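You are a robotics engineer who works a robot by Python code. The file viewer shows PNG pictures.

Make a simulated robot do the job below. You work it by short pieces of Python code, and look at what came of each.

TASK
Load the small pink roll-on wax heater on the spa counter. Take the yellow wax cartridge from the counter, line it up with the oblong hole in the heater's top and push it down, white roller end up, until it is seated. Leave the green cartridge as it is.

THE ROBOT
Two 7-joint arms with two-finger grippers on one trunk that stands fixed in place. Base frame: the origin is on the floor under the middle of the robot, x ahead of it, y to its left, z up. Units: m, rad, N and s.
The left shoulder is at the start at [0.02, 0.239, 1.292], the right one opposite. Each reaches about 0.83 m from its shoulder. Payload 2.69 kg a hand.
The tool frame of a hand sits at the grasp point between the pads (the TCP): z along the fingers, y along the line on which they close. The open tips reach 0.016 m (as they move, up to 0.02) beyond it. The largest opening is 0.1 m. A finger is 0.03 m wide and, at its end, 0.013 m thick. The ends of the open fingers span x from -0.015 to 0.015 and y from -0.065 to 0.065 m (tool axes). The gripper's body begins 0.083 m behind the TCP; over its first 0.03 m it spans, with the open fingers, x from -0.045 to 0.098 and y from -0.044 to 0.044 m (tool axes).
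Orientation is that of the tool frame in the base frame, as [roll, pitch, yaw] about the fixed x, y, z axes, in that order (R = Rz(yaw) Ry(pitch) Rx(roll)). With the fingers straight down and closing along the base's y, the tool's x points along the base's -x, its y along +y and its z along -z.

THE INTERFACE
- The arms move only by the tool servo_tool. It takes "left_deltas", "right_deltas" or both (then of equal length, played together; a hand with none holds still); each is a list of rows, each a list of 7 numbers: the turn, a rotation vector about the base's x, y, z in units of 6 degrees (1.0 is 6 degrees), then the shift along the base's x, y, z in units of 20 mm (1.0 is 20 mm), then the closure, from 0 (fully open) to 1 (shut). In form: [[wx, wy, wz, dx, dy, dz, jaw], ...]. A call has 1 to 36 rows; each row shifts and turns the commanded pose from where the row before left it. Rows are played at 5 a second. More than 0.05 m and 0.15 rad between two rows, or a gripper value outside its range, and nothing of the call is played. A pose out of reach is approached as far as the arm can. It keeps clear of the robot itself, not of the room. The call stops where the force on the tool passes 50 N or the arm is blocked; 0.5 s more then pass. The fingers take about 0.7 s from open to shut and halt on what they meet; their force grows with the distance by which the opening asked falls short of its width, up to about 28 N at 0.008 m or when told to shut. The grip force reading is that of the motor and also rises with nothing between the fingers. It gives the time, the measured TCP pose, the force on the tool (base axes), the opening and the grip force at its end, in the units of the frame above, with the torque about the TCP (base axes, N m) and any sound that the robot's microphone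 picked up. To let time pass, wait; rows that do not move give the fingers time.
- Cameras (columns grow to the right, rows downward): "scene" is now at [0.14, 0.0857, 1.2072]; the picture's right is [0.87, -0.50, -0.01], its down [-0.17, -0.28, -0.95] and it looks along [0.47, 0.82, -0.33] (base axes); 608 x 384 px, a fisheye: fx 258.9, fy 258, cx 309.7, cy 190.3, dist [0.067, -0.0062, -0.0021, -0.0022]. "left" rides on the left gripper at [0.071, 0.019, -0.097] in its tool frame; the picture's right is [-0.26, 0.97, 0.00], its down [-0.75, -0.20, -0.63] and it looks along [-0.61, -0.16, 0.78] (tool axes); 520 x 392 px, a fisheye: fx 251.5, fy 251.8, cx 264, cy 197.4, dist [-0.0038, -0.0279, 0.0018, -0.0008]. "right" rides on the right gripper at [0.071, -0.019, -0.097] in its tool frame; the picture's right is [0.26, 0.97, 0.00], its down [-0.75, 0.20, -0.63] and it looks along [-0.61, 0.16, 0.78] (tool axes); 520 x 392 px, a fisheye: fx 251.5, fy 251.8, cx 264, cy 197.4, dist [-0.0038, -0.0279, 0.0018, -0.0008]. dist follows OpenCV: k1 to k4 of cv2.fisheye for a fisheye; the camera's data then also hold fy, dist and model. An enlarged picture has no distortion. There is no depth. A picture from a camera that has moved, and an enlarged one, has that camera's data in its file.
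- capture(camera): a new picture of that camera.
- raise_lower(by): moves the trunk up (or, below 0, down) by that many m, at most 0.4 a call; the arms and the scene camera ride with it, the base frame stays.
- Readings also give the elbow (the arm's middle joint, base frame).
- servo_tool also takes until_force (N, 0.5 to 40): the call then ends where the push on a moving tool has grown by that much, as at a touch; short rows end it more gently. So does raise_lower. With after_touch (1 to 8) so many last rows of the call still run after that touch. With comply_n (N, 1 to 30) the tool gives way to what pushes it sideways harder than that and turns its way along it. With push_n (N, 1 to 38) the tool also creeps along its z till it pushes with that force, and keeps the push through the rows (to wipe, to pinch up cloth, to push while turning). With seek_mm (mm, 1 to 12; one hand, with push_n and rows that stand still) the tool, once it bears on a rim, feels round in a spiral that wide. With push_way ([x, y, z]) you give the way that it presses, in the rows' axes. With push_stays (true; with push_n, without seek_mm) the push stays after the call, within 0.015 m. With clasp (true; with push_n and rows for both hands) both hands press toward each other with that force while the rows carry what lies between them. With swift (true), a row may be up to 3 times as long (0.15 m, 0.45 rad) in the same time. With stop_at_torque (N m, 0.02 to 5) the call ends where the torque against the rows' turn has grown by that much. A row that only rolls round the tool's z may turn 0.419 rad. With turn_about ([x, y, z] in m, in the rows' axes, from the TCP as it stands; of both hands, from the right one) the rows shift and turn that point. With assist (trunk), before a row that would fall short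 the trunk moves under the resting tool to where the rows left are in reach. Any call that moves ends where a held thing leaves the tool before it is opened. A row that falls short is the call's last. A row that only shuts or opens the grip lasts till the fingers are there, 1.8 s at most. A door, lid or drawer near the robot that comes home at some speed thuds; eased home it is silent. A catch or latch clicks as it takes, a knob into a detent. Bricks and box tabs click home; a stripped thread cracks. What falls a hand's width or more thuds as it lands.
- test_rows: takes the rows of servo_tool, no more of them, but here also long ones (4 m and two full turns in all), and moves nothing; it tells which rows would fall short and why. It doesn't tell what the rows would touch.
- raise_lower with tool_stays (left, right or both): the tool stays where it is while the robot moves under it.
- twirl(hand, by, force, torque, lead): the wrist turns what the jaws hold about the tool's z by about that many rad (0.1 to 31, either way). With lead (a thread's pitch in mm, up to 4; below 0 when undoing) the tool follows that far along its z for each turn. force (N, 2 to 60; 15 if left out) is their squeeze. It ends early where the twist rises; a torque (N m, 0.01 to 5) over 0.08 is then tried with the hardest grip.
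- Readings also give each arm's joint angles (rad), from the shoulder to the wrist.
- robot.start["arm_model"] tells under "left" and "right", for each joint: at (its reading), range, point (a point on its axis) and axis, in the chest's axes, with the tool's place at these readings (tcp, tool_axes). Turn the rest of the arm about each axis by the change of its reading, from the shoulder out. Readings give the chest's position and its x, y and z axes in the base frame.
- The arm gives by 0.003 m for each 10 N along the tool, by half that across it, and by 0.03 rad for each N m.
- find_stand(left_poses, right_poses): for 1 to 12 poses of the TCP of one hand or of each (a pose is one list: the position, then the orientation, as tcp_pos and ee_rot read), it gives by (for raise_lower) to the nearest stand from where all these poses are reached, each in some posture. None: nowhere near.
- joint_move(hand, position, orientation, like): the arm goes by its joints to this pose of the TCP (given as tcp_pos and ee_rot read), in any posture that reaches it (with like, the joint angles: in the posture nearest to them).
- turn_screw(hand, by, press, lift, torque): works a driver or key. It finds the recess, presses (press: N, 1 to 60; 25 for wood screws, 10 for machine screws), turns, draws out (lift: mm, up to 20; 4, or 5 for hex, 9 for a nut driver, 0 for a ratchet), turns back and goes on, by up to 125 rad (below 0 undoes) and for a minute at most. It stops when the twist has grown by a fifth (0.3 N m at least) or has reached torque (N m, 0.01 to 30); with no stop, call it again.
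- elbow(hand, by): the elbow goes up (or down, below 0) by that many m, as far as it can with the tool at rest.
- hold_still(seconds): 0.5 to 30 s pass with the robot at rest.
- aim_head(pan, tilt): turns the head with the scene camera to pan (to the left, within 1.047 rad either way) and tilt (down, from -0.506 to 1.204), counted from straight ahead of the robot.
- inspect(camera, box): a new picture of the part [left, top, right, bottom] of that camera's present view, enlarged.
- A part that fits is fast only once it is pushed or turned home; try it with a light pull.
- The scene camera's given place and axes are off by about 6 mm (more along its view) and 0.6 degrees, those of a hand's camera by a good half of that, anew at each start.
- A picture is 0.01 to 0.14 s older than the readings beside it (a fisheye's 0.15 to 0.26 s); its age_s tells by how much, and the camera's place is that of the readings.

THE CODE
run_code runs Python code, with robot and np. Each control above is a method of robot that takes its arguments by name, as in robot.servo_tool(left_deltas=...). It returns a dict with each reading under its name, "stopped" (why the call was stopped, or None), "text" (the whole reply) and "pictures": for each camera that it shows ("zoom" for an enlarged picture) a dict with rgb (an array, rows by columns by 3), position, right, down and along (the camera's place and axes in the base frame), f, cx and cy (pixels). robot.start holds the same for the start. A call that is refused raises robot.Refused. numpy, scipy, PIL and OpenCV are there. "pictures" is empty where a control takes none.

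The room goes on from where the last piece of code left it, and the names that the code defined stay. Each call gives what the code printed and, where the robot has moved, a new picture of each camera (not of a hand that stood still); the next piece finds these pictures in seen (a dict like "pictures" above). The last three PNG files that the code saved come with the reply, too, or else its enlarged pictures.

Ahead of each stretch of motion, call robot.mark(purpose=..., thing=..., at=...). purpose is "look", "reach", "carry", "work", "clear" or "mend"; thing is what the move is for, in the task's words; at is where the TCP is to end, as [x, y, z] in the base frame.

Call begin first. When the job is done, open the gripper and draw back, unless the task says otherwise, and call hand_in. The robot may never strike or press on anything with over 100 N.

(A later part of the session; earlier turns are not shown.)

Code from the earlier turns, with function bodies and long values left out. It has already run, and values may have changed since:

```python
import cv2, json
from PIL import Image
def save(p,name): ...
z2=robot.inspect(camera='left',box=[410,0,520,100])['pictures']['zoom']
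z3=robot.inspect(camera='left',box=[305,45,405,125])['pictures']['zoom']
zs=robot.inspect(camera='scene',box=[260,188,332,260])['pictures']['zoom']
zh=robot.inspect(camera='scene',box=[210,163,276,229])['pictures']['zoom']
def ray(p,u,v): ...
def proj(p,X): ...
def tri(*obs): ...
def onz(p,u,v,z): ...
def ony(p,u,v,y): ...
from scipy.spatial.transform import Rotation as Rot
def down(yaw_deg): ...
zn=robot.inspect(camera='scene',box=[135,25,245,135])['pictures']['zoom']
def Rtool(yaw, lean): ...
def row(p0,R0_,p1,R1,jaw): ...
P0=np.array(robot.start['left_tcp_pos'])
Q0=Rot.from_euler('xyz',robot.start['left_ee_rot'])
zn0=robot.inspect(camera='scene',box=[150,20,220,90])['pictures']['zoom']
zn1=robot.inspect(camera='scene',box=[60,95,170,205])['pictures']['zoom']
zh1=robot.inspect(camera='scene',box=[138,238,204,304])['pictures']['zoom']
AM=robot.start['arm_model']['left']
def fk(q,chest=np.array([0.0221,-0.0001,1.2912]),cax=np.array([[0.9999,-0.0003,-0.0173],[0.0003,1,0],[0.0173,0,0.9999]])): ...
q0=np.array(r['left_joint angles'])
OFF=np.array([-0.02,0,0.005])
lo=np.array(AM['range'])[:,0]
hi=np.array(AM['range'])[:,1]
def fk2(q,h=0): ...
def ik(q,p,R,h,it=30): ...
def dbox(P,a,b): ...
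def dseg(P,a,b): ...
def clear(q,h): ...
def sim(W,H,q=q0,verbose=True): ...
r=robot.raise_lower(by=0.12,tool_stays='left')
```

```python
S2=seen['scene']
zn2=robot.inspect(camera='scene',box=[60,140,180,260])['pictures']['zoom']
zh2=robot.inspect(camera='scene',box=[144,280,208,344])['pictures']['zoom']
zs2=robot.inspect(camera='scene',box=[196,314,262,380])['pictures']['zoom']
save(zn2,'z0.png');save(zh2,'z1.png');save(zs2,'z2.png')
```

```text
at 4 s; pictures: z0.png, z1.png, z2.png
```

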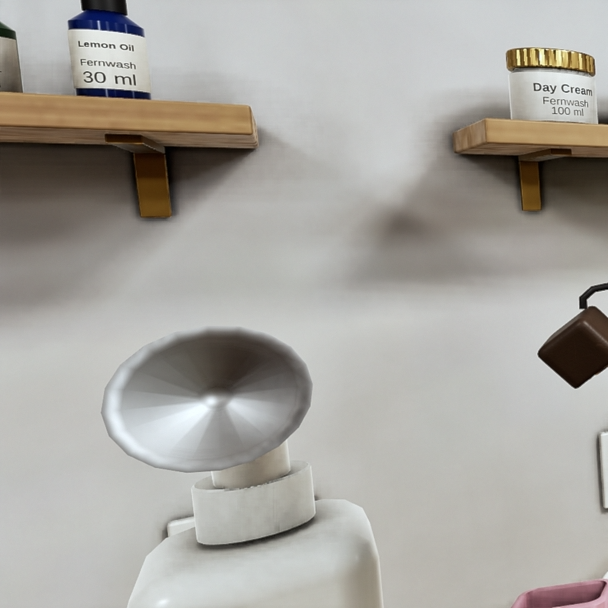

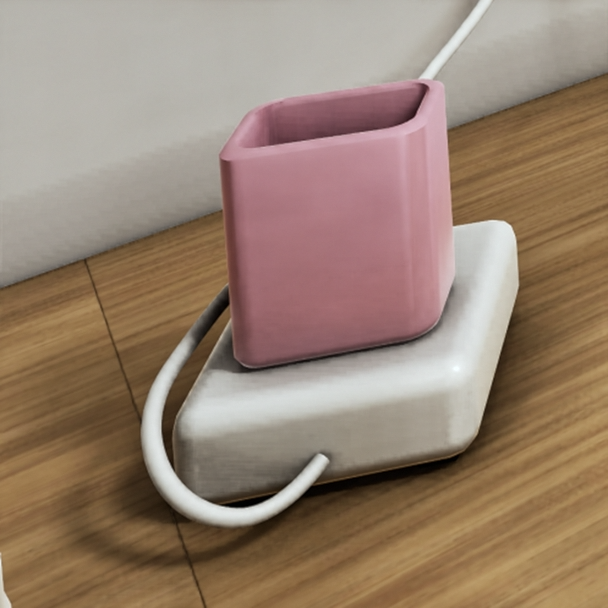

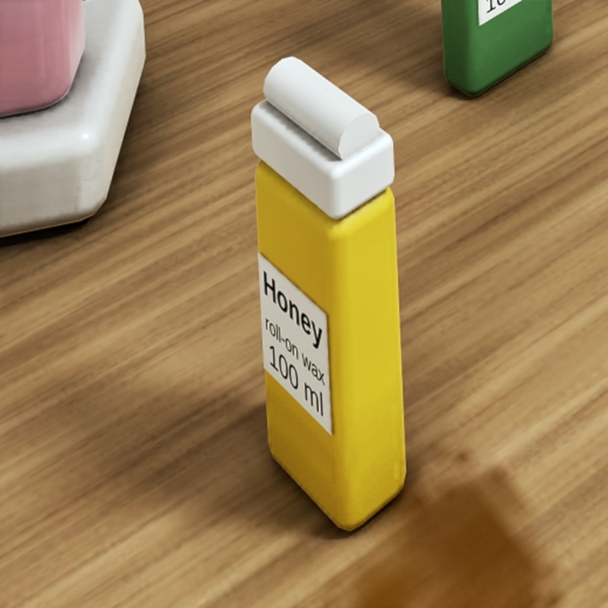

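```python
print('nozzle',tri((zn2,212,400),(zn1,219,256)),tri((zn2,312,385),(zn1,324,260)))
print('shelf front top',tri((zn2,486,118),(zn1,515,176)),'bot',tri((zn2,487,142),(zn1,516,199)))
print('shelf back bot',tri((zn2,455,152),(zn1,484,233)))
print('cord',tri((zh2,323,459),(zh1,313,469)))
for n,a,b in [('TL',(258,252),(271,231)),('TR',(327,316),(135,288)),('BR',(332,435),(107,262)),('BL',(264,367),(229,209))]:
    print(n,tri((zs2,*a),(z3,*b)))
sph=np.array([[np.cos(a)*np.cos(e),np.sin(a)*np.cos(e),np.sin(e)] for a in np.linspace(0,np.pi/2,5) for e in np.linspace(0,np.pi/2,5)])
def rbox(hx,hy,z0,z1,rr):
    P=[]
    for sx in(-1,1):
        for sy in(-1,1):
            for sz in(-1,1):
                P.append((np.array([hx-rr,hy-rr,(z1-z0)/2-rr])+rr*sph)*[sx,sy,sz]+[0,0,(z0+z1)/2])
    return np.vstack(P)
def cyl(rr,hy,z):
    return np.array([[rr*np.cos(a),s*hy,z+rr*np.sin(a)] for a in np.linspace(0,2*np.pi,24) for s in(-1,1)])
def hull(p,X): 
    return cv2.convexHull(proj(p,X).astype(np.float32))[:,0]
def draw(p,polys,col=(0,0,255),img=None):
    img=np.ascontiguousarray(p['rgb']).copy() if img is None else img
    for q in polys: cv2.polylines(img,[np.round(q*16).astype(np.int32)],True,col,1,cv2.LINE_AA,4)
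    return img
def sdist(poly,pts):
    return np.array([cv2.pointPolygonTest(poly.astype(np.float32),(float(u),float(v)),True) for u,v in pts])
from scipy.optimize import least_squares
def cparts(s): # hx,hy,hbody,r,caphx,caphy,captop
    return [rbox(s[0],s[1],0,s[2],s[3]),rbox(s[4],s[5],s[2],s[6],0.003),cyl(s[7],s[8],s[9])]
obs=[(zs,0,[(208,180),(213,300),(223,490),(385,210),(389,400),(392,545),(260,548),(300,579),(350,583),(375,573),(325,591)]),
(zs,1,[(203,95),(204,135),(384,130),(385,175),(250,171),(290,194),(350,196)]),
(zs,2,[(280,48),(320,69),(218,60),(240,35),(367,105)]),
(z3,0,[(80,265),(86,298),(120,345),(120,231),(170,208),(205,198),(290,238)]),
(z3,1,[(150,340),(158,385),(175,411),(200,305),(300,263),(355,272)]),
(z3,2,[(230,393),(330,358),(369,320),(362,295)])]
def res(x):
    R=Rot.from_euler('z',x[3]);pp=[R.apply(P)+x[:3] for P in cparts(x[4:])]
    return np.concatenate([sdist(hull(p,pp[k]),pts) for p,k,pts in obs])
x0=np.array([0.3465,0.5138,0.901,0.11,0.012,0.025,0.106,0.004,0.012,0.025,0.124,0.007,0.022,0.128])
f=least_squares(res,x0,diff_step=None,jac='3-point',x_scale=0.001) if False else least_squares(lambda d:res(x0+(d-1)*0.1),np.ones(len(x0)),diff_step=1e-3)
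xc=x0+(f.x-1)*0.1;print(xc,np.degrees(xc[3]),np.abs(f.fun).max(),f.fun.std())
pp=[Rot.from_euler('z',xc[3]).apply(P)+xc[:3] for P in cparts(xc[4:])]
for i,p in enumerate([zs,z3,zs2]): Image.fromarray(draw(p,[hull(p,P) for P in pp])).save(f'z{i}.png')
```

```text
nozzle (array([0.1403, 0.4419, 1.2825]), [0.0008, 0.0008]) (array([0.1654, 0.4379, 1.2837]), [0.0006, 0.0006])
shelf front top (array([0.2869, 0.8065, 1.4154]), [0.0007, 0.0007]) bot (array([0.2847, 0.797 , 1.3956]), [0.0008, 0.0008])
shelf back bot (array([0.2842, 0.9478, 1.3946]), [0.0007, 0.0007])
cord (array([0.2833, 0.7042, 0.9173]), [0.0012, 0.0012])
TL (array([0.3308, 0.5315, 0.9784]), [0.0, 0.0])
TR (array([0.3359, 0.4917, 0.9778]), [0.0001, 0.0001])
BR (array([0.3358, 0.492 , 0.938 ]), [0.0002, 0.0002])
BL (array([0.331 , 0.5325, 0.9373]), [0.0002, 0.0002])
[0.3469 0.514  0.8987 0.1056 0.0138 0.0254 0.1074 0.0087 0.0115 0.0252
 0.1236 0.0075 0.0222 0.128 ] 6.0504811250616815 2.7046090447969737 0.9352836578382066
at 4 s; pictures: z0.png, z1.png, z2.png
```

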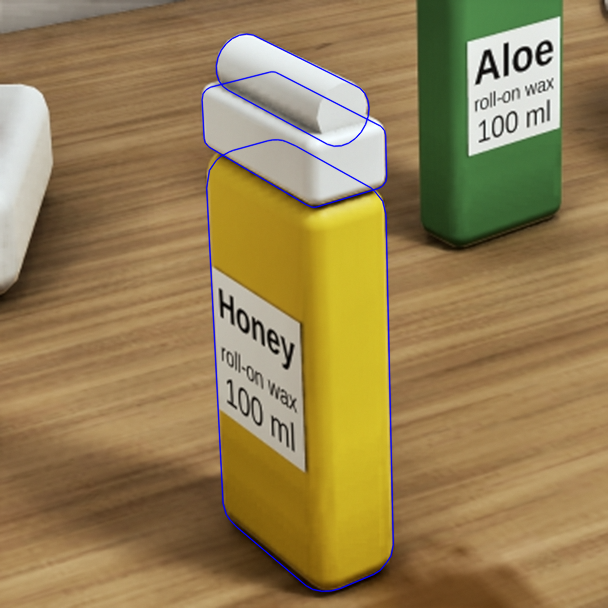

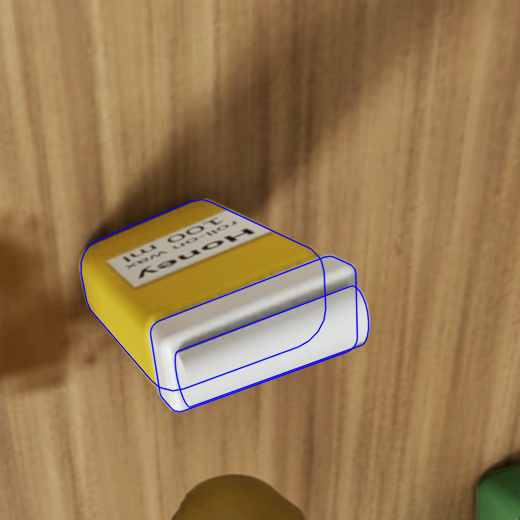

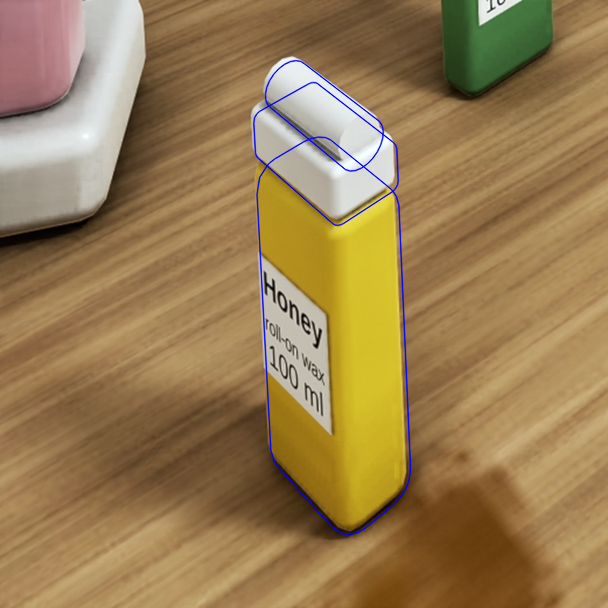

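```python
def pose(r): return np.array(r['left_tcp_pos']),Rot.from_euler('xyz',r['left_ee_rot'])
def bez(C,s):
    C=[np.array(c,float) for c in C]
    while len(C)>1:C=[a*(1-s)+b*s for a,b in zip(C,C[1:])]
    return C[0]
def path(C,Ra,Rb,n,j0,j1=None):
    j1=j0 if j1 is None else j1
    ss=np.linspace(0,1,200);D=np.array([bez(C,s) for s in ss]);L=np.r_[0,np.cumsum(np.linalg.norm(np.diff(D,axis=0),axis=1))];L/=L[-1]
    t=np.linspace(0,1,n+1);e=t*t*(3-2*t);rv=(Rb*Ra.inv()).as_rotvec()
    P=[bez(C,np.interp(a,L,ss)) for a in e]
    return [[float(v) for v in list(rv*(e[i+1]-e[i])/np.radians(6))+list((P[i+1]-P[i])/0.02)+[j0+(j1-j0)*e[i+1]]] for i in range(n)]
def rep(r):
    print('\n'.join(l for l in r['text'].split('\n') if not l.startswith(('right','chest axes','head','trunk'))),'\nstopped',r['stopped'])
    print(clear(np.array(r['left_joint angles']),r['chest position'][2]-1.2912))
RG=Rtool(186.7,10);G=np.array([0.346,0.5135,1.016])
pre=G-RG.apply([0,0,0.06])
p,Q=pose(r)
rows=path([p,[0.326,0.505,1.16],pre],Q,RG,11,0)
print(robot.test_rows(left_deltas=rows)['text'])
robot.mark(purpose='reach',thing='yellow wax cartridge',at=list(G))
r=robot.servo_tool(left_deltas=rows);rep(r);print(pre)
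```

```text
every row is in reach
time: 6.9
left_tcp_pos: [0.3369, 0.5135, 1.0774]
left_ee_rot: [-3.137, 0.175, -3.025]
left_force: [-1.3, 0.9, -0.4]
left_ft_torque: [-0.01, -0.02, -0.01]
left_width: 0.1
left_grasp_force: 0.1
left_joint angles: [2.41, 0.721, -0.501, 1.955, 0.286, -0.08, -1.021]
left_elbow: [0.1935, 0.4606, 1.5694]
left joints allow a turn about the tool's z of: [3.491, -4.887]
chest position: [0.0247, 0.0005, 1.4108] 
stopped None
{'noz': 0.073, 'body': 0.05, 'shelf': 0.231}
[0.3357 0.5123 1.0751]
at 7 s; pictures: scene, left
```

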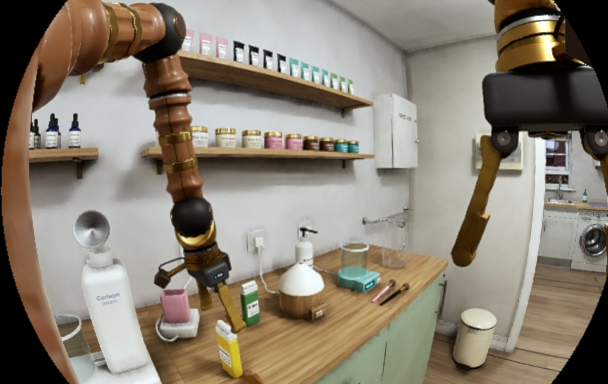

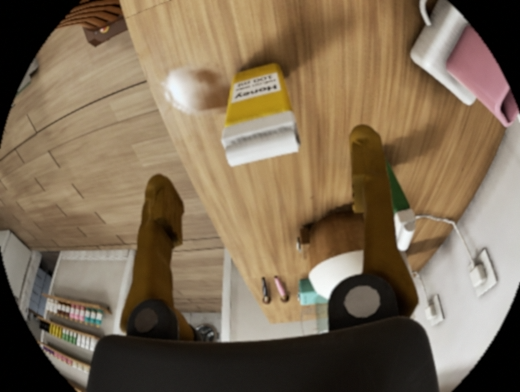

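```python
L1=seen['left'];r1=r
zc1=robot.inspect(camera='left',box=[200,55,320,175])['pictures']['zoom']
zc1s=robot.inspect(camera='scene',box=[150,230,300,380])['pictures']['zoom']
CS=[0.012,0.025,0.106,0.004,0.0115,0.025,0.1225,0.0075,0.022,0.1265]
def cart(c,R): return [R.apply(P)+c for P in cparts(CS)]
pp=cart([0.346,0.5135,0.900],Rot.from_euler('z',6.7,degrees=True))
save(zc1,'z0.png')
Image.fromarray(draw(zc1,[hull(zc1,P) for P in pp])).save('z1.png')
p,Q=pose(r)
tips=[Q.apply([[x,s*y,0.016] for x,y in[(-.015,.05),(.015,.05),(.015,.063),(-.015,.063)]])+p for s in(-1,1)]
Image.fromarray(draw(zc1s,[hull(zc1s,P) for P in pp+tips])).save('z2.png')
print([proj(L1,t) for t in tips])
```

```text
[array([[192.6481, 211.6489],
       [171.1489, 173.0611],
       [152.9447, 178.3519],
       [175.2665, 215.2309]]), array([[355.4146, 178.1798],
       [352.0855, 130.8174],
       [375.3835, 126.7347],
       [376.2409, 173.9072]])]
at 7 s; pictures: z0.png, z1.png, z2.png
```

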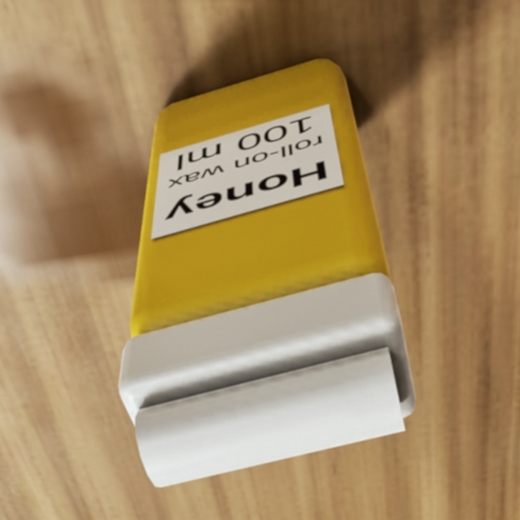

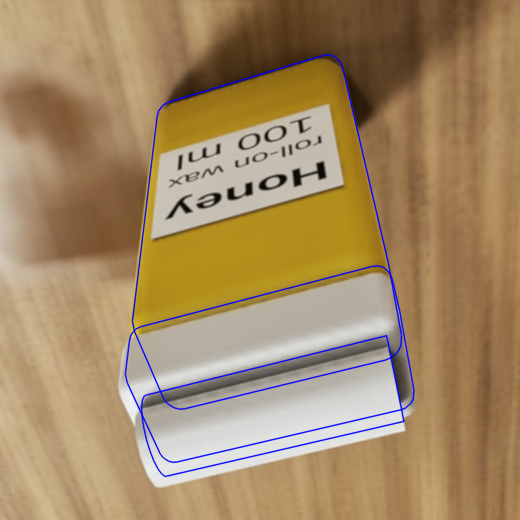

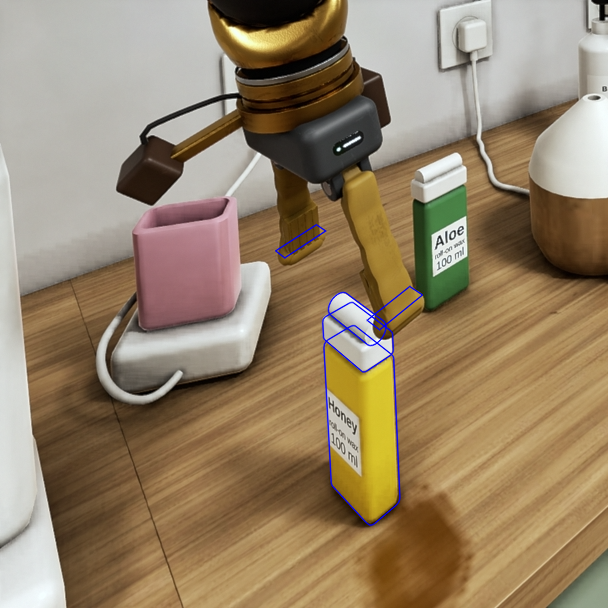

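```python
lab_z3=[(271,231),(135,288),(107,262),(229,209)]
lab_c1=[(343.5,185),(152,238.5),(160,153.5),(329,103.5)]
lab_s=[(212,267),(302,322),(305,472),(221,410)]
lab_s2=[(258,252),(327,316),(332,435),(264,367)]
for i in range(4):
    print(tri((zc1,*lab_c1[i]),(z3,*lab_z3[i])),tri((zc1,*lab_c1[i]),(zs,*lab_s[i])),tri((zc1,*lab_c1[i]),(zs2,*lab_s2[i])))
for i,j,z in[(0,1,0.977),(3,2,0.937)]:
    a=onz(zc1,*lab_c1[i],z);b=onz(zc1,*lab_c1[j],z);print(a,b,np.degrees(np.arctan2(*(a-b)[1::-1])))
a=onz(zc1,405,431,1.033);b=onz(zc1,160,487,1.033);print(a,b,np.degrees(np.arctan2(*(a-b)[1::-1])))
zh3=robot.inspect(camera='left',box=[395,0,520,130])['pictures']['zoom'];save(zh3,'z0.png')
```

```text
(array([0.3308, 0.5316, 0.978 ]), [0.0, 0.0]) (array([0.3318, 0.5317, 0.9759]), [0.0, 0.0]) (array([0.3308, 0.5316, 0.9783]), [0.0001, 0.0001])
(array([0.3357, 0.4915, 0.9782]), [0.0002, 0.0002]) (array([0.3365, 0.4912, 0.9769]), [0.0002, 0.0002]) (array([0.3357, 0.4915, 0.978 ]), [0.0, 0.0])
(array([0.3354, 0.4916, 0.9386]), [0.0005, 0.0005]) (array([0.3359, 0.4912, 0.9367]), [0.0001, 0.0001]) (array([0.3352, 0.4914, 0.9385]), [0.0002, 0.0002])
(array([0.3302, 0.5319, 0.9389]), [0.0003, 0.0003]) (array([0.3319, 0.5319, 0.935 ]), [0.0004, 0.0004]) (array([0.3307, 0.5318, 0.9378]), [0.0002, 0.0002])
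[0.3313 0.5317 0.977 ] [0.3361 0.4913 0.977 ] 96.83185715180882
[0.3307 0.5319 0.937 ] [0.3356 0.4912 0.937 ] 96.8551133171727
[0.35  0.536 1.033] [0.3552 0.491  1.033 ] 96.67781159279848
at 7 s; pictures: z0.png
```

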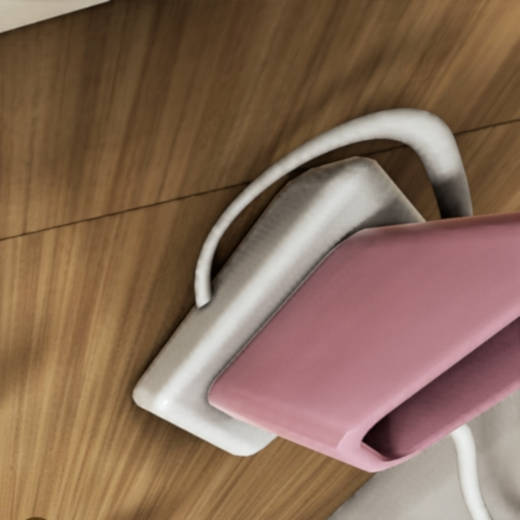

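```python
G=np.array([0.3455,0.513,1.018]);RG=Rtool(186.8,10)
p,Q=pose(r)
rows=path([p,G],Q,RG,7,0,0.3)+[[0,0,0,0,0,0,j] for j in(0.42,0.5,0.6,1.0)]
robot.mark(purpose='reach',thing='yellow wax cartridge',at=list(G))
r=robot.servo_tool(left_deltas=rows);rep(r);r2=r
zc2=robot.inspect(camera='left',box=[165,50,345,230])['pictures']['zoom']
zc2s=robot.inspect(camera='scene',box=[180,285,275,380])['pictures']['zoom']
save(zc2,'z0.png');save(zc2s,'z1.png')
```

```text
time: 10.3
left_tcp_pos: [0.3423, 0.5128, 1.0177]
left_ee_rot: [3.138, 0.176, -3.026]
left_force: [0.5, 0.4, 2.0]
left_mean force: [0.09, 0.64, 0.8]
left_ft_torque: [0.06, -0.03, 0.01]
left_width: 0.0501
left_grasp_force: 24.1
left_joint angles: [2.19, 0.81, -0.335, 1.848, 0.267, 0.005, -1.016]
left_elbow: [0.2115, 0.4793, 1.512]
left joints allow a turn about the tool's z of: [3.491, -4.887]
chest position: [0.0248, 0.0005, 1.4108] 
stopped None
{'noz': 0.068, 'body': 0.056, 'shelf': 0.223}
at 10 s; pictures: scene, left, z0.png, z1.png
```

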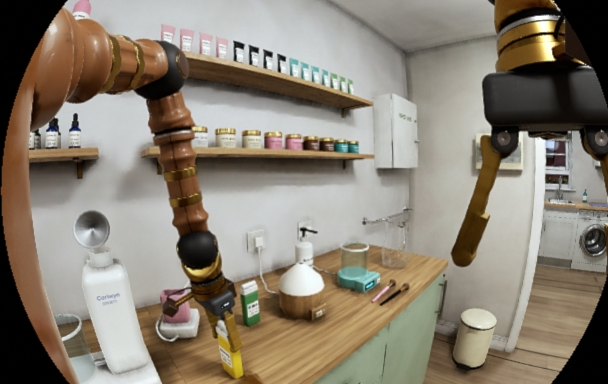

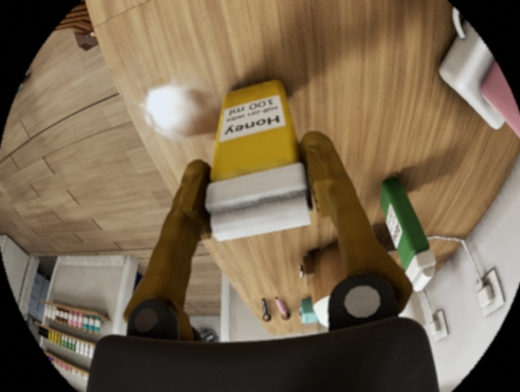

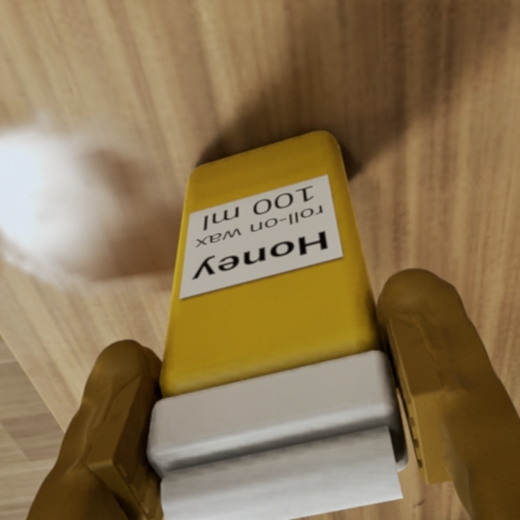

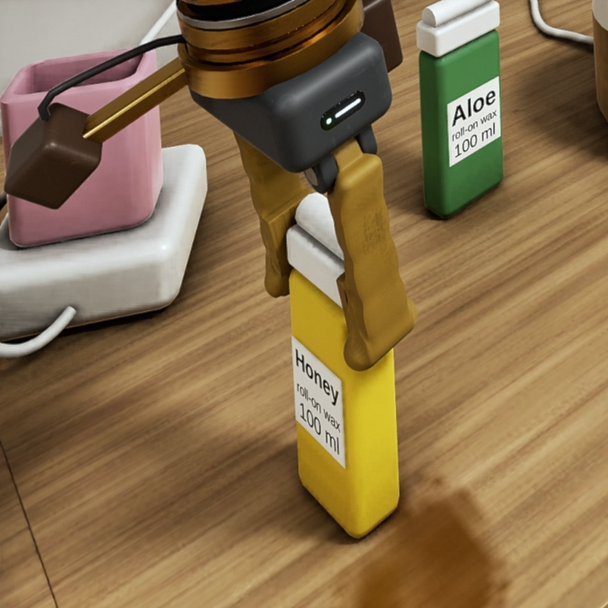

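```python
def rrect(hx,hy,rr,z,n=5):
    P=[]
    for k,(sx,sy) in enumerate([(1,1),(-1,1),(-1,-1),(1,-1)]):
        for a in np.linspace(0,np.pi/2,n)+k*np.pi/2:P.append([sx*(hx-rr)+rr*np.cos(a),sy*(hy-rr)+rr*np.sin(a),z])
    return np.array(P)
def heater(x): # cx,cy,ztop,yaw(thickness dir), ohx,ohy,or,height, ihx,ihy,ir
    R=Rot.from_euler('z',x[3])
    top=rrect(x[4],x[5],x[6],0);bot=rrect(x[4],x[5],x[6],-x[7]);inn=rrect(x[8],x[9],x[10],0)
    return [R.apply(P)+x[:3] for P in (np.vstack([top,bot]),top,inn)]
xh0=np.array([0.301,0.748,1.024,np.radians(60),0.02,0.033,0.008,0.088,0.014,0.027,0.004])
def pinkmask(p):
    im=np.asarray(p['rgb']).astype(float);R_,G_,B_=im[...,0],im[...,1],im[...,2]
    m=((R_-G_>18)&(B_-G_>-6)).astype(np.uint8)
    m=cv2.morphologyEx(m,cv2.MORPH_OPEN,np.ones((3,3),np.uint8))
    c=max(cv2.findContours(m,cv2.RETR_EXTERNAL,cv2.CHAIN_APPROX_NONE)[0],key=cv2.contourArea)[:,0]
    h,w=m.shape;c=c[(c[:,0]>2)&(c[:,0]<w-3)&(c[:,1]>2)&(c[:,1]<h-3)]
    return c[::12]
zh4=robot.inspect(camera='left',box=[420,15,520,140])['pictures']['zoom']
hobs=[(p,0,pinkmask(p)) for p in (zh2,zh1,zh3,z2)]
hobs+=[(zh2,1,[(260,154),(320,145),(390,135),(420,126)]),(zh2,2,[(270,146),(330,136),(390,127),(412,117),(424,95),(400,88),(340,96),(280,106),(240,140),(255,118)]),
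       (z2,2,[(400,335),(450,272),(360,380),(375,394),(395,395),(450,333),(500,278)])]
def resh(x,hobs):
    pp=heater(x);return np.concatenate([sdist(hull(p,pp[k]),pts) for p,k,pts in hobs])
f=least_squares(lambda d:resh(xh0+(d-1)*0.1,hobs),np.ones(len(xh0)),diff_step=1e-3,loss='soft_l1',f_scale=2)
xh=xh0+(f.x-1)*0.1;print(xh,np.degrees(xh[3]),f.fun.std())
for i,p in enumerate([zh2,zh3,z2]): Image.fromarray(draw(p,[hull(p,P) for P in heater(xh)])).save(f'z{i}.png')
```

```text
[ 0.3022  0.7418  1.0281  1.0869  0.0216  0.0327 -0.      0.083   0.0151
  0.0292  0.0026] 62.2723062493547 4.039026714431597
at 10 s; pictures: z0.png, z1.png, z2.png
```

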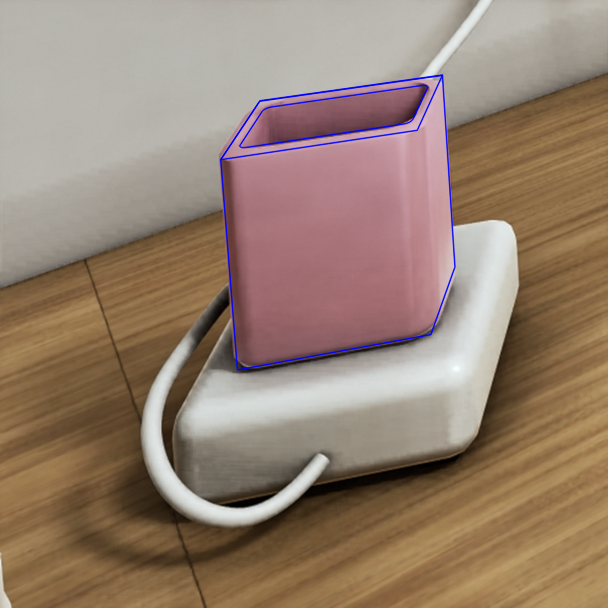

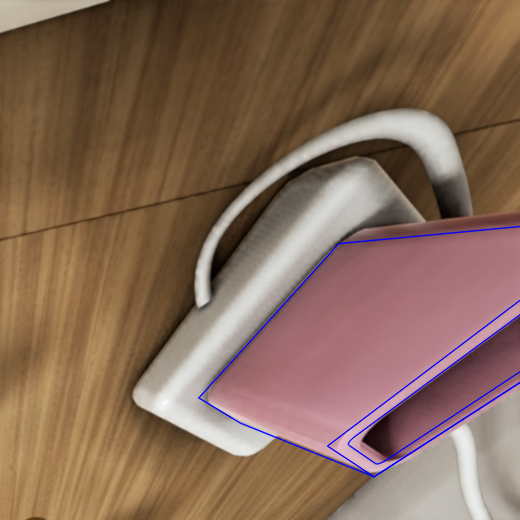

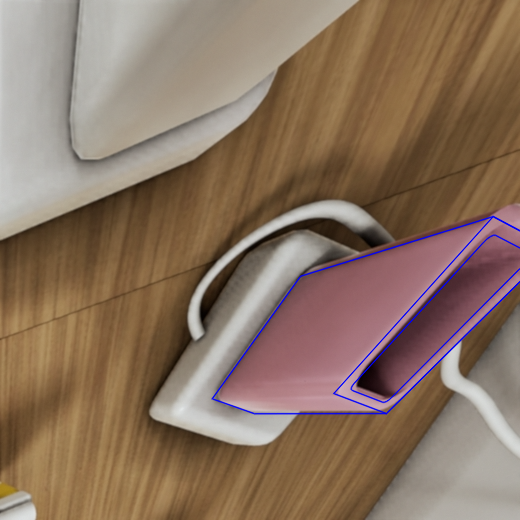

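```python
def resh2(y):
    x=y[:11].copy();pp=heater(x);out=[]
    for p,k,pts in hobs:
        off=y[11:13]*2000 if p is zh2 else (y[13:15]*2000 if p is zh1 else 0)
        out.append(sdist(hull(p,pp[k])+off,pts))
    return np.concatenate(out+[y[11:]*300])
y0=np.r_[xh0,0,0,0,0]
f=least_squares(lambda d:resh2(y0+(d-1)*0.1),np.ones(len(y0)),diff_step=1e-3,loss='soft_l1',f_scale=2)
y=y0+(f.x-1)*0.1;xh=y[:11];print(y,np.degrees(xh[3]),f.fun.std())
for i,p in enumerate([zh2,zh3,z2]): Image.fromarray(draw(p,[hull(p,P) for P in heater(xh)])).save(f'z{i}.png')
lab_c2=[(343,257),(180,298.5),(190,213),(327,174)]
for i in range(4):print(onz(zc2,*lab_c2[i],[0.978,0.978,0.9383,0.9383][i]))
```

```text
[0.2988 0.7381 1.0324 1.0878 0.0218 0.034  0.0089 0.0818 0.0152 0.0297
 0.0071 0.0038 0.0022 0.0069 0.0031] 62.327796901991825 1.4583875520145668
[0.3335 0.5274 0.978 ]
[0.3381 0.4873 0.978 ]
[0.3375 0.4876 0.9383]
[0.3326 0.5274 0.9383]
at 10 s; pictures: z0.png, z1.png, z2.png
```

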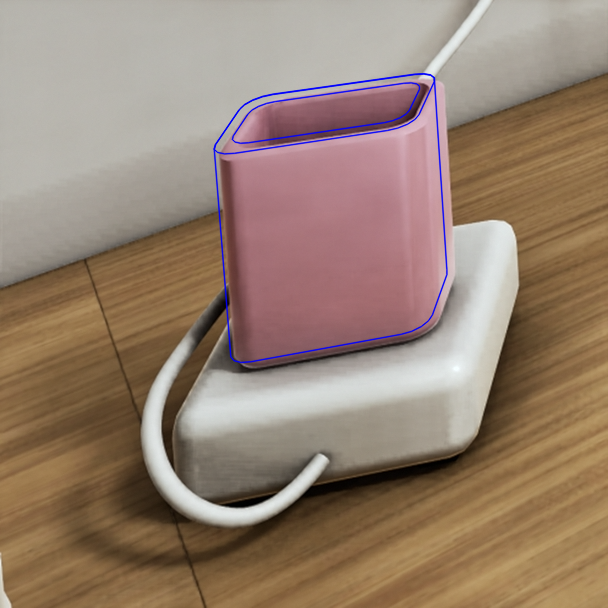

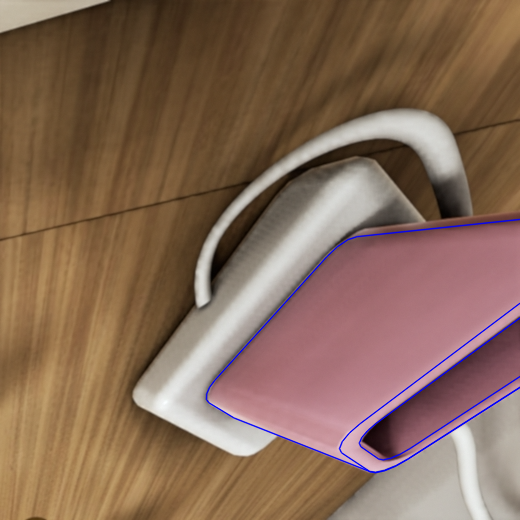

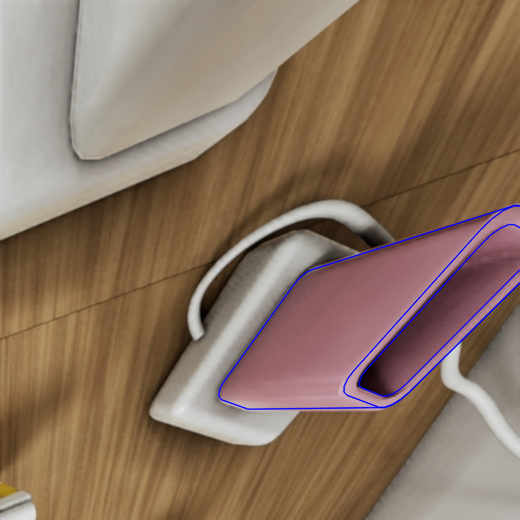

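```python
p,Q=pose(r);RH=Rtool(242.3,10);H1=np.array([0.300,0.737,1.187])
C=[p,p+[0,0,0.13],[0.335,0.62,1.205],H1]
rows=path(C,Q,RH,18,1.0)
q=np.array(r['left_joint angles']);pp_=p.copy();QQ=Q
for w in rows:
    pp_=pp_+np.array(w[3:6])*0.02;QQ=Rot.from_rotvec(np.array(w[:3])*np.radians(6))*QQ
    q,e=ik(q,pp_,QQ,0.12);print(pp_,clear(q,0.12))
t=robot.test_rows(left_deltas=rows)['text'];print(t)
if t.startswith('every row'):
    robot.mark(purpose='carry',thing='yellow wax cartridge to the hole of the wax heater',at=[0.300,0.737,1.15])
    r=robot.servo_tool(left_deltas=rows);rep(r);r3=r
    zc3=robot.inspect(camera='left',box=[185,20,325,160])['pictures']['zoom']
    zc3s=robot.inspect(camera='scene',box=[125,225,225,325])['pictures']['zoom']
    save(zc3,'z0.png');save(zc3s,'z1.png')
```

```text
[0.3423 0.5128 1.0206] {'noz': 0.069, 'body': 0.057, 'shelf': 0.226}
[0.3423 0.5131 1.029 ] {'noz': 0.071, 'body': 0.058, 'shelf': 0.228}
[0.3422 0.5141 1.042 ] {'noz': 0.073, 'body': 0.06, 'shelf': 0.233}
[0.342  0.5168 1.059 ] {'noz': 0.076, 'body': 0.062, 'shelf': 0.238}
[0.3415 0.522  1.0788] {'noz': 0.08, 'body': 0.062, 'shelf': 0.238}
[0.3407 0.5308 1.1003] {'noz': 0.066, 'body': 0.061, 'shelf': 0.233}
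[0.3392 0.5438 1.1219] {'noz': 0.056, 'body': 0.058, 'shelf': 0.221}
[0.3371 0.5612 1.1418] {'noz': 0.049, 'body': 0.058, 'shelf': 0.203}
[0.3341 0.5824 1.1588] {'noz': 0.046, 'body': 0.06, 'shelf': 0.184}
[0.3303 0.606  1.1719] {'noz': 0.047, 'body': 0.063, 'shelf': 0.163}
[0.3258 0.6306 1.1811] {'noz': 0.048, 'body': 0.067, 'shelf': 0.14}
[0.3209 0.6547 1.1868] {'noz': 0.05, 'body': 0.071, 'shelf': 0.118}
[0.3159 0.6772 1.1896] {'noz': 0.051, 'body': 0.073, 'shelf': 0.097}
[0.311  0.6971 1.1902] {'noz': 0.051, 'body': 0.073, 'shelf': 0.08}
[0.3067 0.7137 1.1896] {'noz': 0.051, 'body': 0.072, 'shelf': 0.065}
[0.3031 0.7263 1.1884] {'noz': 0.052, 'body': 0.071, 'shelf': 0.054}
[0.3008 0.7342 1.1874] {'noz': 0.052, 'body': 0.07, 'shelf': 0.046}
[0.3   0.737 1.187] {'noz': 0.053, 'body': 0.069, 'shelf': 0.044}
every row is in reach
time: 15.1
left_tcp_pos: [0.3016, 0.7392, 1.1858]
left_ee_rot: [-3.14, 0.171, -2.05]
left_force: [0.6, 0.3, -1.2]
left_ft_torque: [-0.02, 0.01, -0.02]
left_width: 0.0501
left_grasp_force: 24.5
left_joint angles: [2.293, 0.679, -0.983, 1.316, 0.623, -0.756, -0.393]
left_elbow: [0.2107, 0.4626, 1.5519]
left joints allow a turn about the tool's z of: [3.491, -3.491]
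chest position: [0.0249, 0.0006, 1.4107] 
stopped None
{'noz': 0.052, 'body': 0.066, 'shelf': 0.025}
at 15 s; pictures: scene, left, z0.png, z1.png
```

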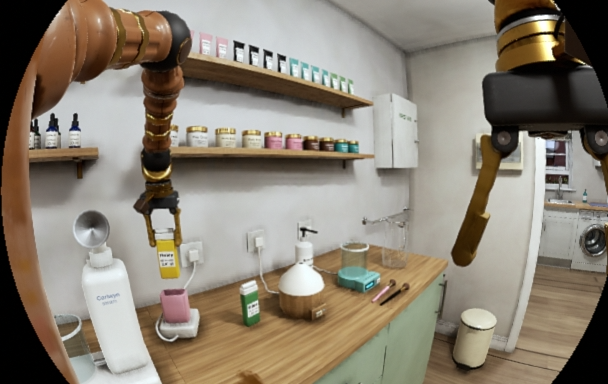

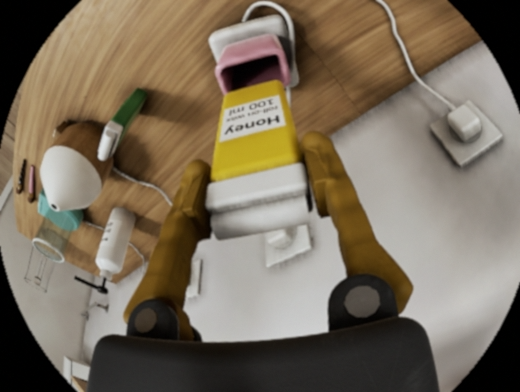

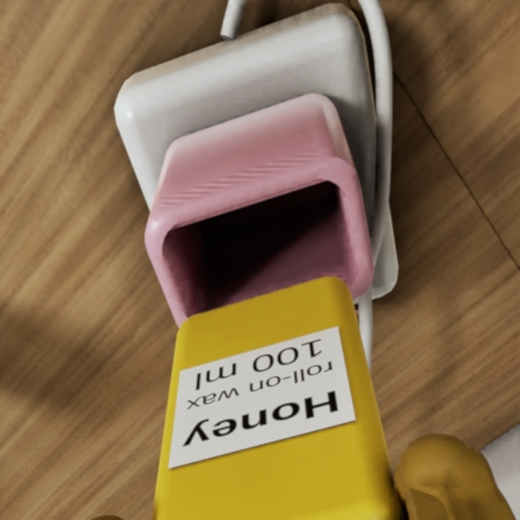

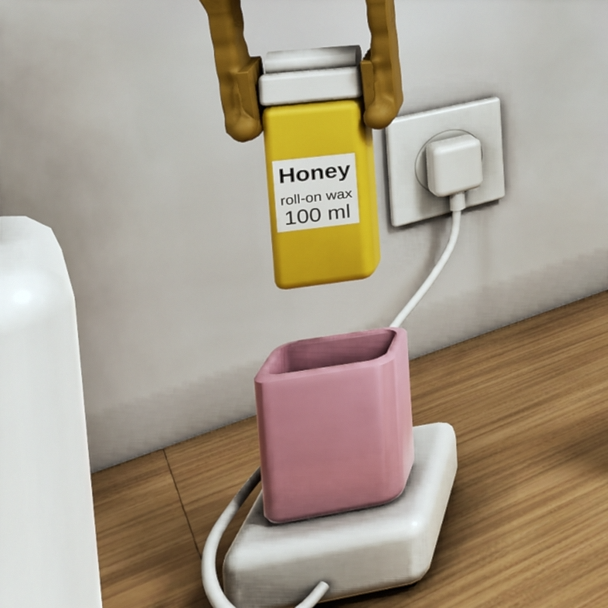

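```python
za3=robot.inspect(camera='left',box=[205,25,300,120])['pictures']['zoom']
zb3=robot.inspect(camera='scene',box=[132,245,212,325])['pictures']['zoom']
save(za3,'z0.png');save(zb3,'z1.png')
```

```text
at 15 s; pictures: z0.png, z1.png
```

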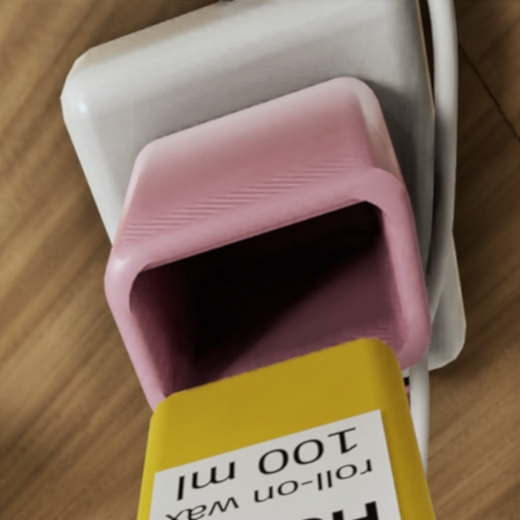

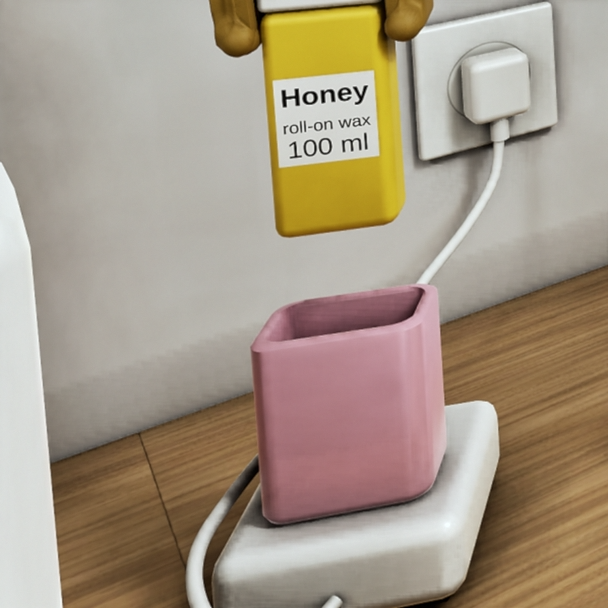

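```python
def label(w=0.0202,z0=0.0362,z1=0.076,x=-0.0123): return np.array([[x,w,z1],[x,-w,z1],[x,-w,z0],[x,w,z0]])
lab_h=np.array([(355,420.5),(169,468.5),(180,370.5),(337,326.5)])
lab_sc=np.array([(272.5,80),(373.5,70.5),(379,155.5),(279,168)])
cob=[(za3,0,[(200,385),(260,368),(330,347),(360,338),(148,435),(139,500),(400,375),(415,440),(430,505),(158,405),(388,346)]),
     (zb3,1,[(265,70),(271,160),(275,220),(300,235),(340,230),(380,224),(396,60),(401,140),(405,195),(398,213)])]
hob=[(za3,0,0,[(180,131),(250,107),(320,83),(345,76),(372,90),(390,140),(415,240),(428,310),(128,195),(113,245),(105,283),(118,330),(143,390),(143,149),(425,350)]),
     (za3,0,2,[(170,262),(250,237),(330,211),(362,201),(382,210),(133,280),(130,298)]),
     (zb3,1,0,[(253,380),(258,450),(262,505),(300,520),(380,506),(420,496),(440,330),(444,420),(438,470),(330,296),(390,287),(425,284),(262,330),(282,307)]),
     (zb3,1,1,[(290,348),(350,338),(400,330)])]
def unpack(y):
    xh_=np.r_[y[:8],y[8:11]];Rc=Rot.from_euler('z',y[14])*Rot.from_rotvec([y[15],y[16],0]);return xh_,y[11:14],Rc,y[17:19]*2000
def resj(y):
    xh_,c,Rc,off=unpack(y);pp=heater(xh_);body=Rc.apply(rbox(y[19],y[20],0,0.106,y[21]))+c;lb=Rc.apply(label(x=-y[19]-0.0003))+c
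    o=[sdist(hull(p,pp[k])+off*s,pts) for p,s,k,pts in hob]+[sdist(hull(p,body)+off*s,pts) for p,s,pts in cob]
    o+=[(proj(zc3,lb)-lab_h).ravel(),(proj(zb3,lb)+off-lab_sc).ravel(),y[17:19]*200,[(y[19]-0.012)*1000,(y[20]-0.025)*1000,(y[21]-0.004)*500,(y[10]-0.004)*500]]
    return np.concatenate(o)
y0=np.r_[xh,0.303,0.742,1.070,np.radians(62.5),0,0,0,0,0.012,0.025,0.004]
f=least_squares(lambda d:resj(y0+(d-1)*0.1),np.ones(len(y0)),diff_step=1e-3,loss='soft_l1',f_scale=1.5)
y=y0+(f.x-1)*0.1;xh2,cc,Rc,off=unpack(y)
print(xh2,np.degrees(xh2[3]),'\n',cc,np.degrees(y[14:17]),off,y[19:],f.fun.std())
print('hole-cart in heater axes',Rot.from_euler('z',-xh2[3]).apply(xh2[:3]-cc))
for i,p in enumerate([za3,zb3]):
    o=off*i
    img=draw(p,[hull(p,P)+o for P in heater(xh2)]+[hull(p,P)+o for P in cart(cc,Rc)])
    foot=Rc.apply(rrect(0.012,0.025,0.004,xh2[2]-cc[2]))+cc
    Image.fromarray(draw(p,[hull(p,foot)+o],(0,255,0),img)).save(f'z{i}.png')
```

```text
[0.3045 0.7361 1.0292 1.1007 0.022  0.0353 0.0097 0.082  0.0163 0.0301
 0.0054] 63.062688517083195 
 [0.306  0.7395 1.0718] [62.7228 -0.1321  0.3243] [-9.5126  6.9654] [0.0122 0.0253 0.0065] 0.8427364621988587
hole-cart in heater axes [-0.0037 -0.0002 -0.0426]
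at 15 s; pictures: z0.png, z1.png
```

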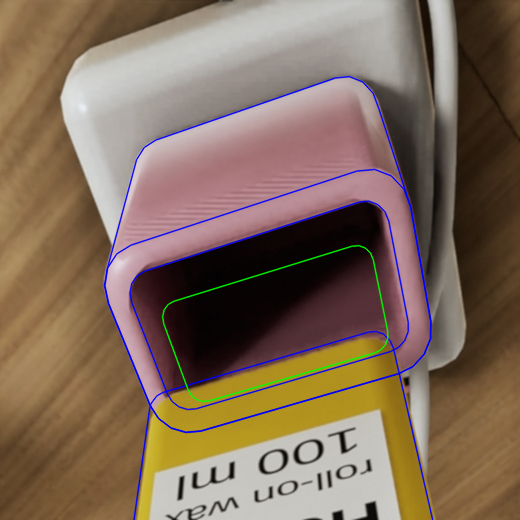

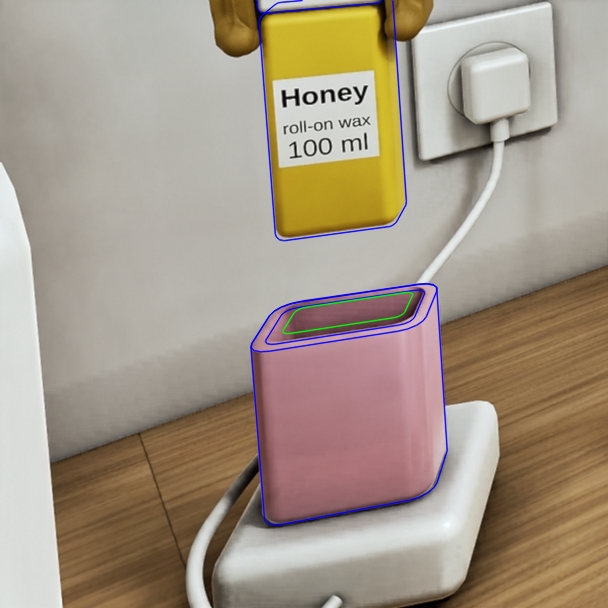

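```python
p,Q=pose(r)
c_tool=Q.inv().apply(cc-p);Rc_tool=Q.inv()*Rc
RT=Rot.from_euler('z',62.9,degrees=True)*Rc_tool.inv()
RT=Rot.from_rotvec(0.6*(RT*Q.inv()).as_rotvec())*Q
hole=xh2[:3].copy()
T1=hole+[0,0,0.004]-RT.apply(c_tool);print(T1,RT.as_euler('xyz',degrees=True))
robot.mark(purpose='carry',thing='yellow wax cartridge to the hole of the wax heater',at=list(T1))
r=robot.servo_tool(left_deltas=path([p,[T1[0],T1[1],p[2]-0.015],T1],Q,RT,7,1.0));rep(r)
p,Q=pose(r);print('hole-cart',Rot.from_euler('z',-xh2[3]).apply(hole-(p+Q.apply(c_tool))),(Q*Rc_tool).as_euler('xyz',degrees=True))
za4=robot.inspect(camera='left',box=[200,35,305,140])['pictures']['zoom']
zb4=robot.inspect(camera='scene',box=[140,258,206,324])['pictures']['zoom']
save(za4,'z0.png');save(zb4,'z1.png')
Image.fromarray(draw(za4,[hull(za4,P) for P in heater(xh2)+cart(p+Q.apply(c_tool),Q*Rc_tool)])).save('z2.png')
```

```text
[0.3001 0.7354 1.1472] [-179.9899    9.9918 -117.364 ]
time: 16.9
left_tcp_pos: [0.3002, 0.7338, 1.148]
left_ee_rot: [-3.14, 0.171, -2.05]
left_force: [-0.8, -0.1, -0.7]
left_ft_torque: [-0.01, 0.01, -0.01]
left_width: 0.0501
left_grasp_force: 24.5
left_joint angles: [2.236, 0.724, -0.908, 1.325, 0.634, -0.674, -0.408]
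left_elbow: [0.2083, 0.4685, 1.5388]
left joints allow a turn about the tool's z of: [3.665, -3.665]
chest position: [0.0249, 0.0007, 1.4107] 
stopped None
{'noz': 0.041, 'body': 0.035, 'shelf': 0.037}
hole-cart [ 0.0017  0.001  -0.0048] [-0.1321  0.3243 62.7224]
at 17 s; pictures: scene, left, z0.png, z1.png, z2.png
```

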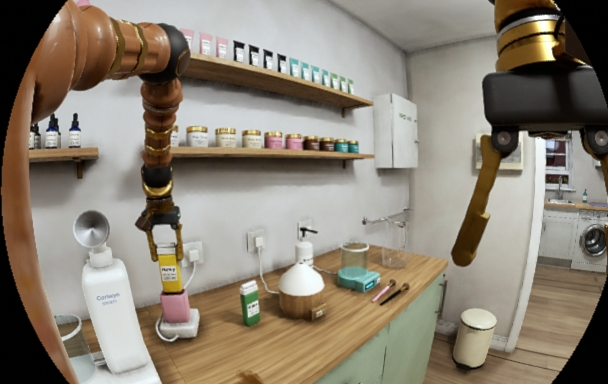

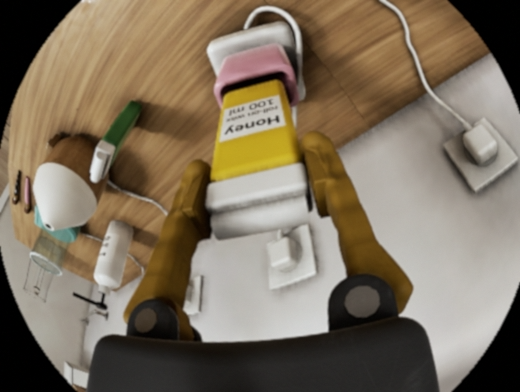

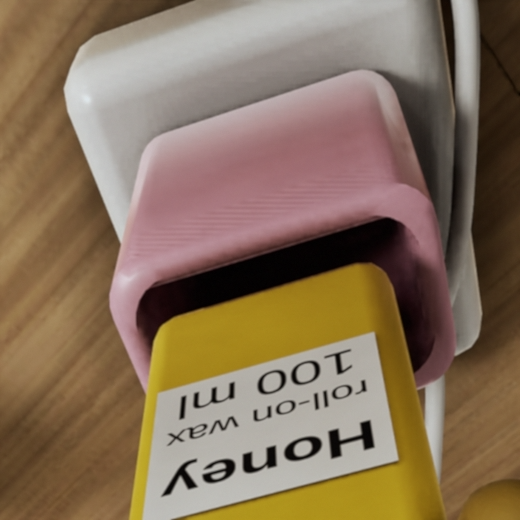

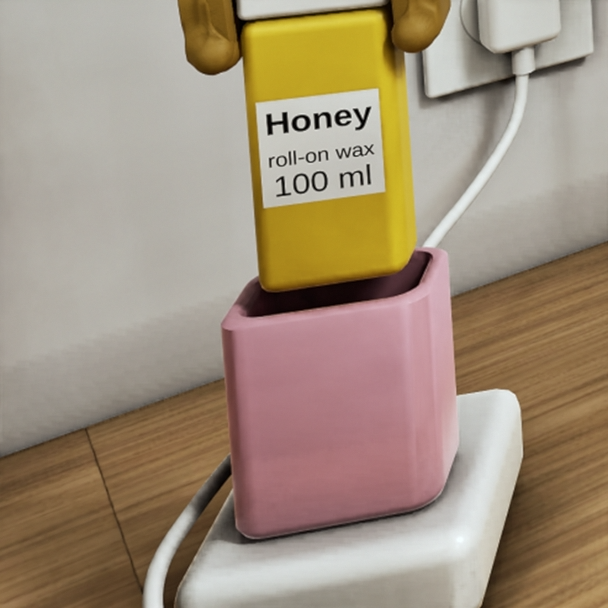

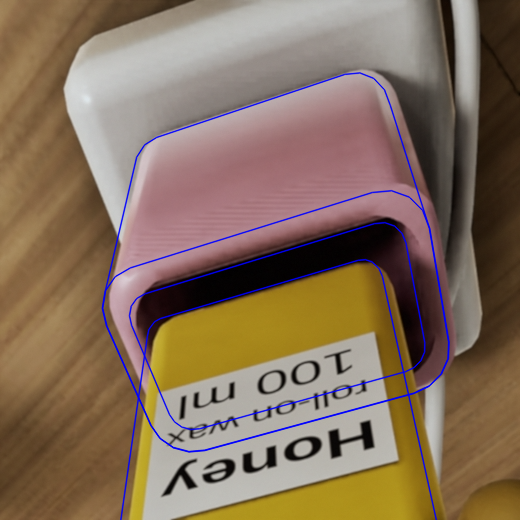

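```python
p,Q=pose(r);p_mouth=p.copy()
d=Rot.from_euler('z',xh2[3]).apply([0.001,0.001,0])
rows=[[0,0,0,d[0]/0.02,d[1]/0.02,-0.15,1.0]]+[[0,0,0,0,0,-0.24,1.0]]*14+[[0,0,0,0,0,-0.125,1.0]]*10
robot.mark(purpose='work',thing='yellow wax cartridge, pushed down into the heater',at=[float(p[0]+d[0]),float(p[1]+d[1]),1.063])
r=robot.servo_tool(left_deltas=rows,until_force=10);rep(r)
p,Q=pose(r);print('hole-cart',Rot.from_euler('z',-xh2[3]).apply(hole-(p+Q.apply(c_tool))),(Q*Rc_tool).as_euler('xyz',degrees=True))
za5=robot.inspect(camera='left',box=[165,50,345,230])['pictures']['zoom']
zb5=robot.inspect(camera='scene',box=[136,268,212,344])['pictures']['zoom']
save(za5,'z0.png');save(zb5,'z1.png')
```

```text
time: 22.1
left_tcp_pos: [0.2992, 0.7349, 1.0667]
left_ee_rot: [3.137, 0.176, -2.05]
left_force: [-0.3, 0.0, 3.9]
left_ft_torque: [0.13, 0.08, -0.01]
left_width: 0.0501
left_grasp_force: 23.6
left_joint angles: [2.026, 0.841, -0.7, 1.229, 0.642, -0.56, -0.41]
left_elbow: [0.2091, 0.4911, 1.4786]
left joints allow a turn about the tool's z of: [3.491, -3.491]
chest position: [0.0252, -0.001, 1.4097]
stopped in row 23 (left hand): the force on the tool changed by as much as was asked; the commanded pose now lies on the row's line, as far along as the tool got 
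stopped stopped in row 23 (left hand): the force on the tool changed by as much as was asked; the commanded pose now lies on the row's line, as far along as the tool got
{'noz': 0.071, 'body': 0.016, 'shelf': 0.088}
hole-cart [ 0.0006 -0.0011  0.0765] [ 0.216   0.0365 62.7847]
at 22 s; pictures: scene, left, z0.png, z1.png
```

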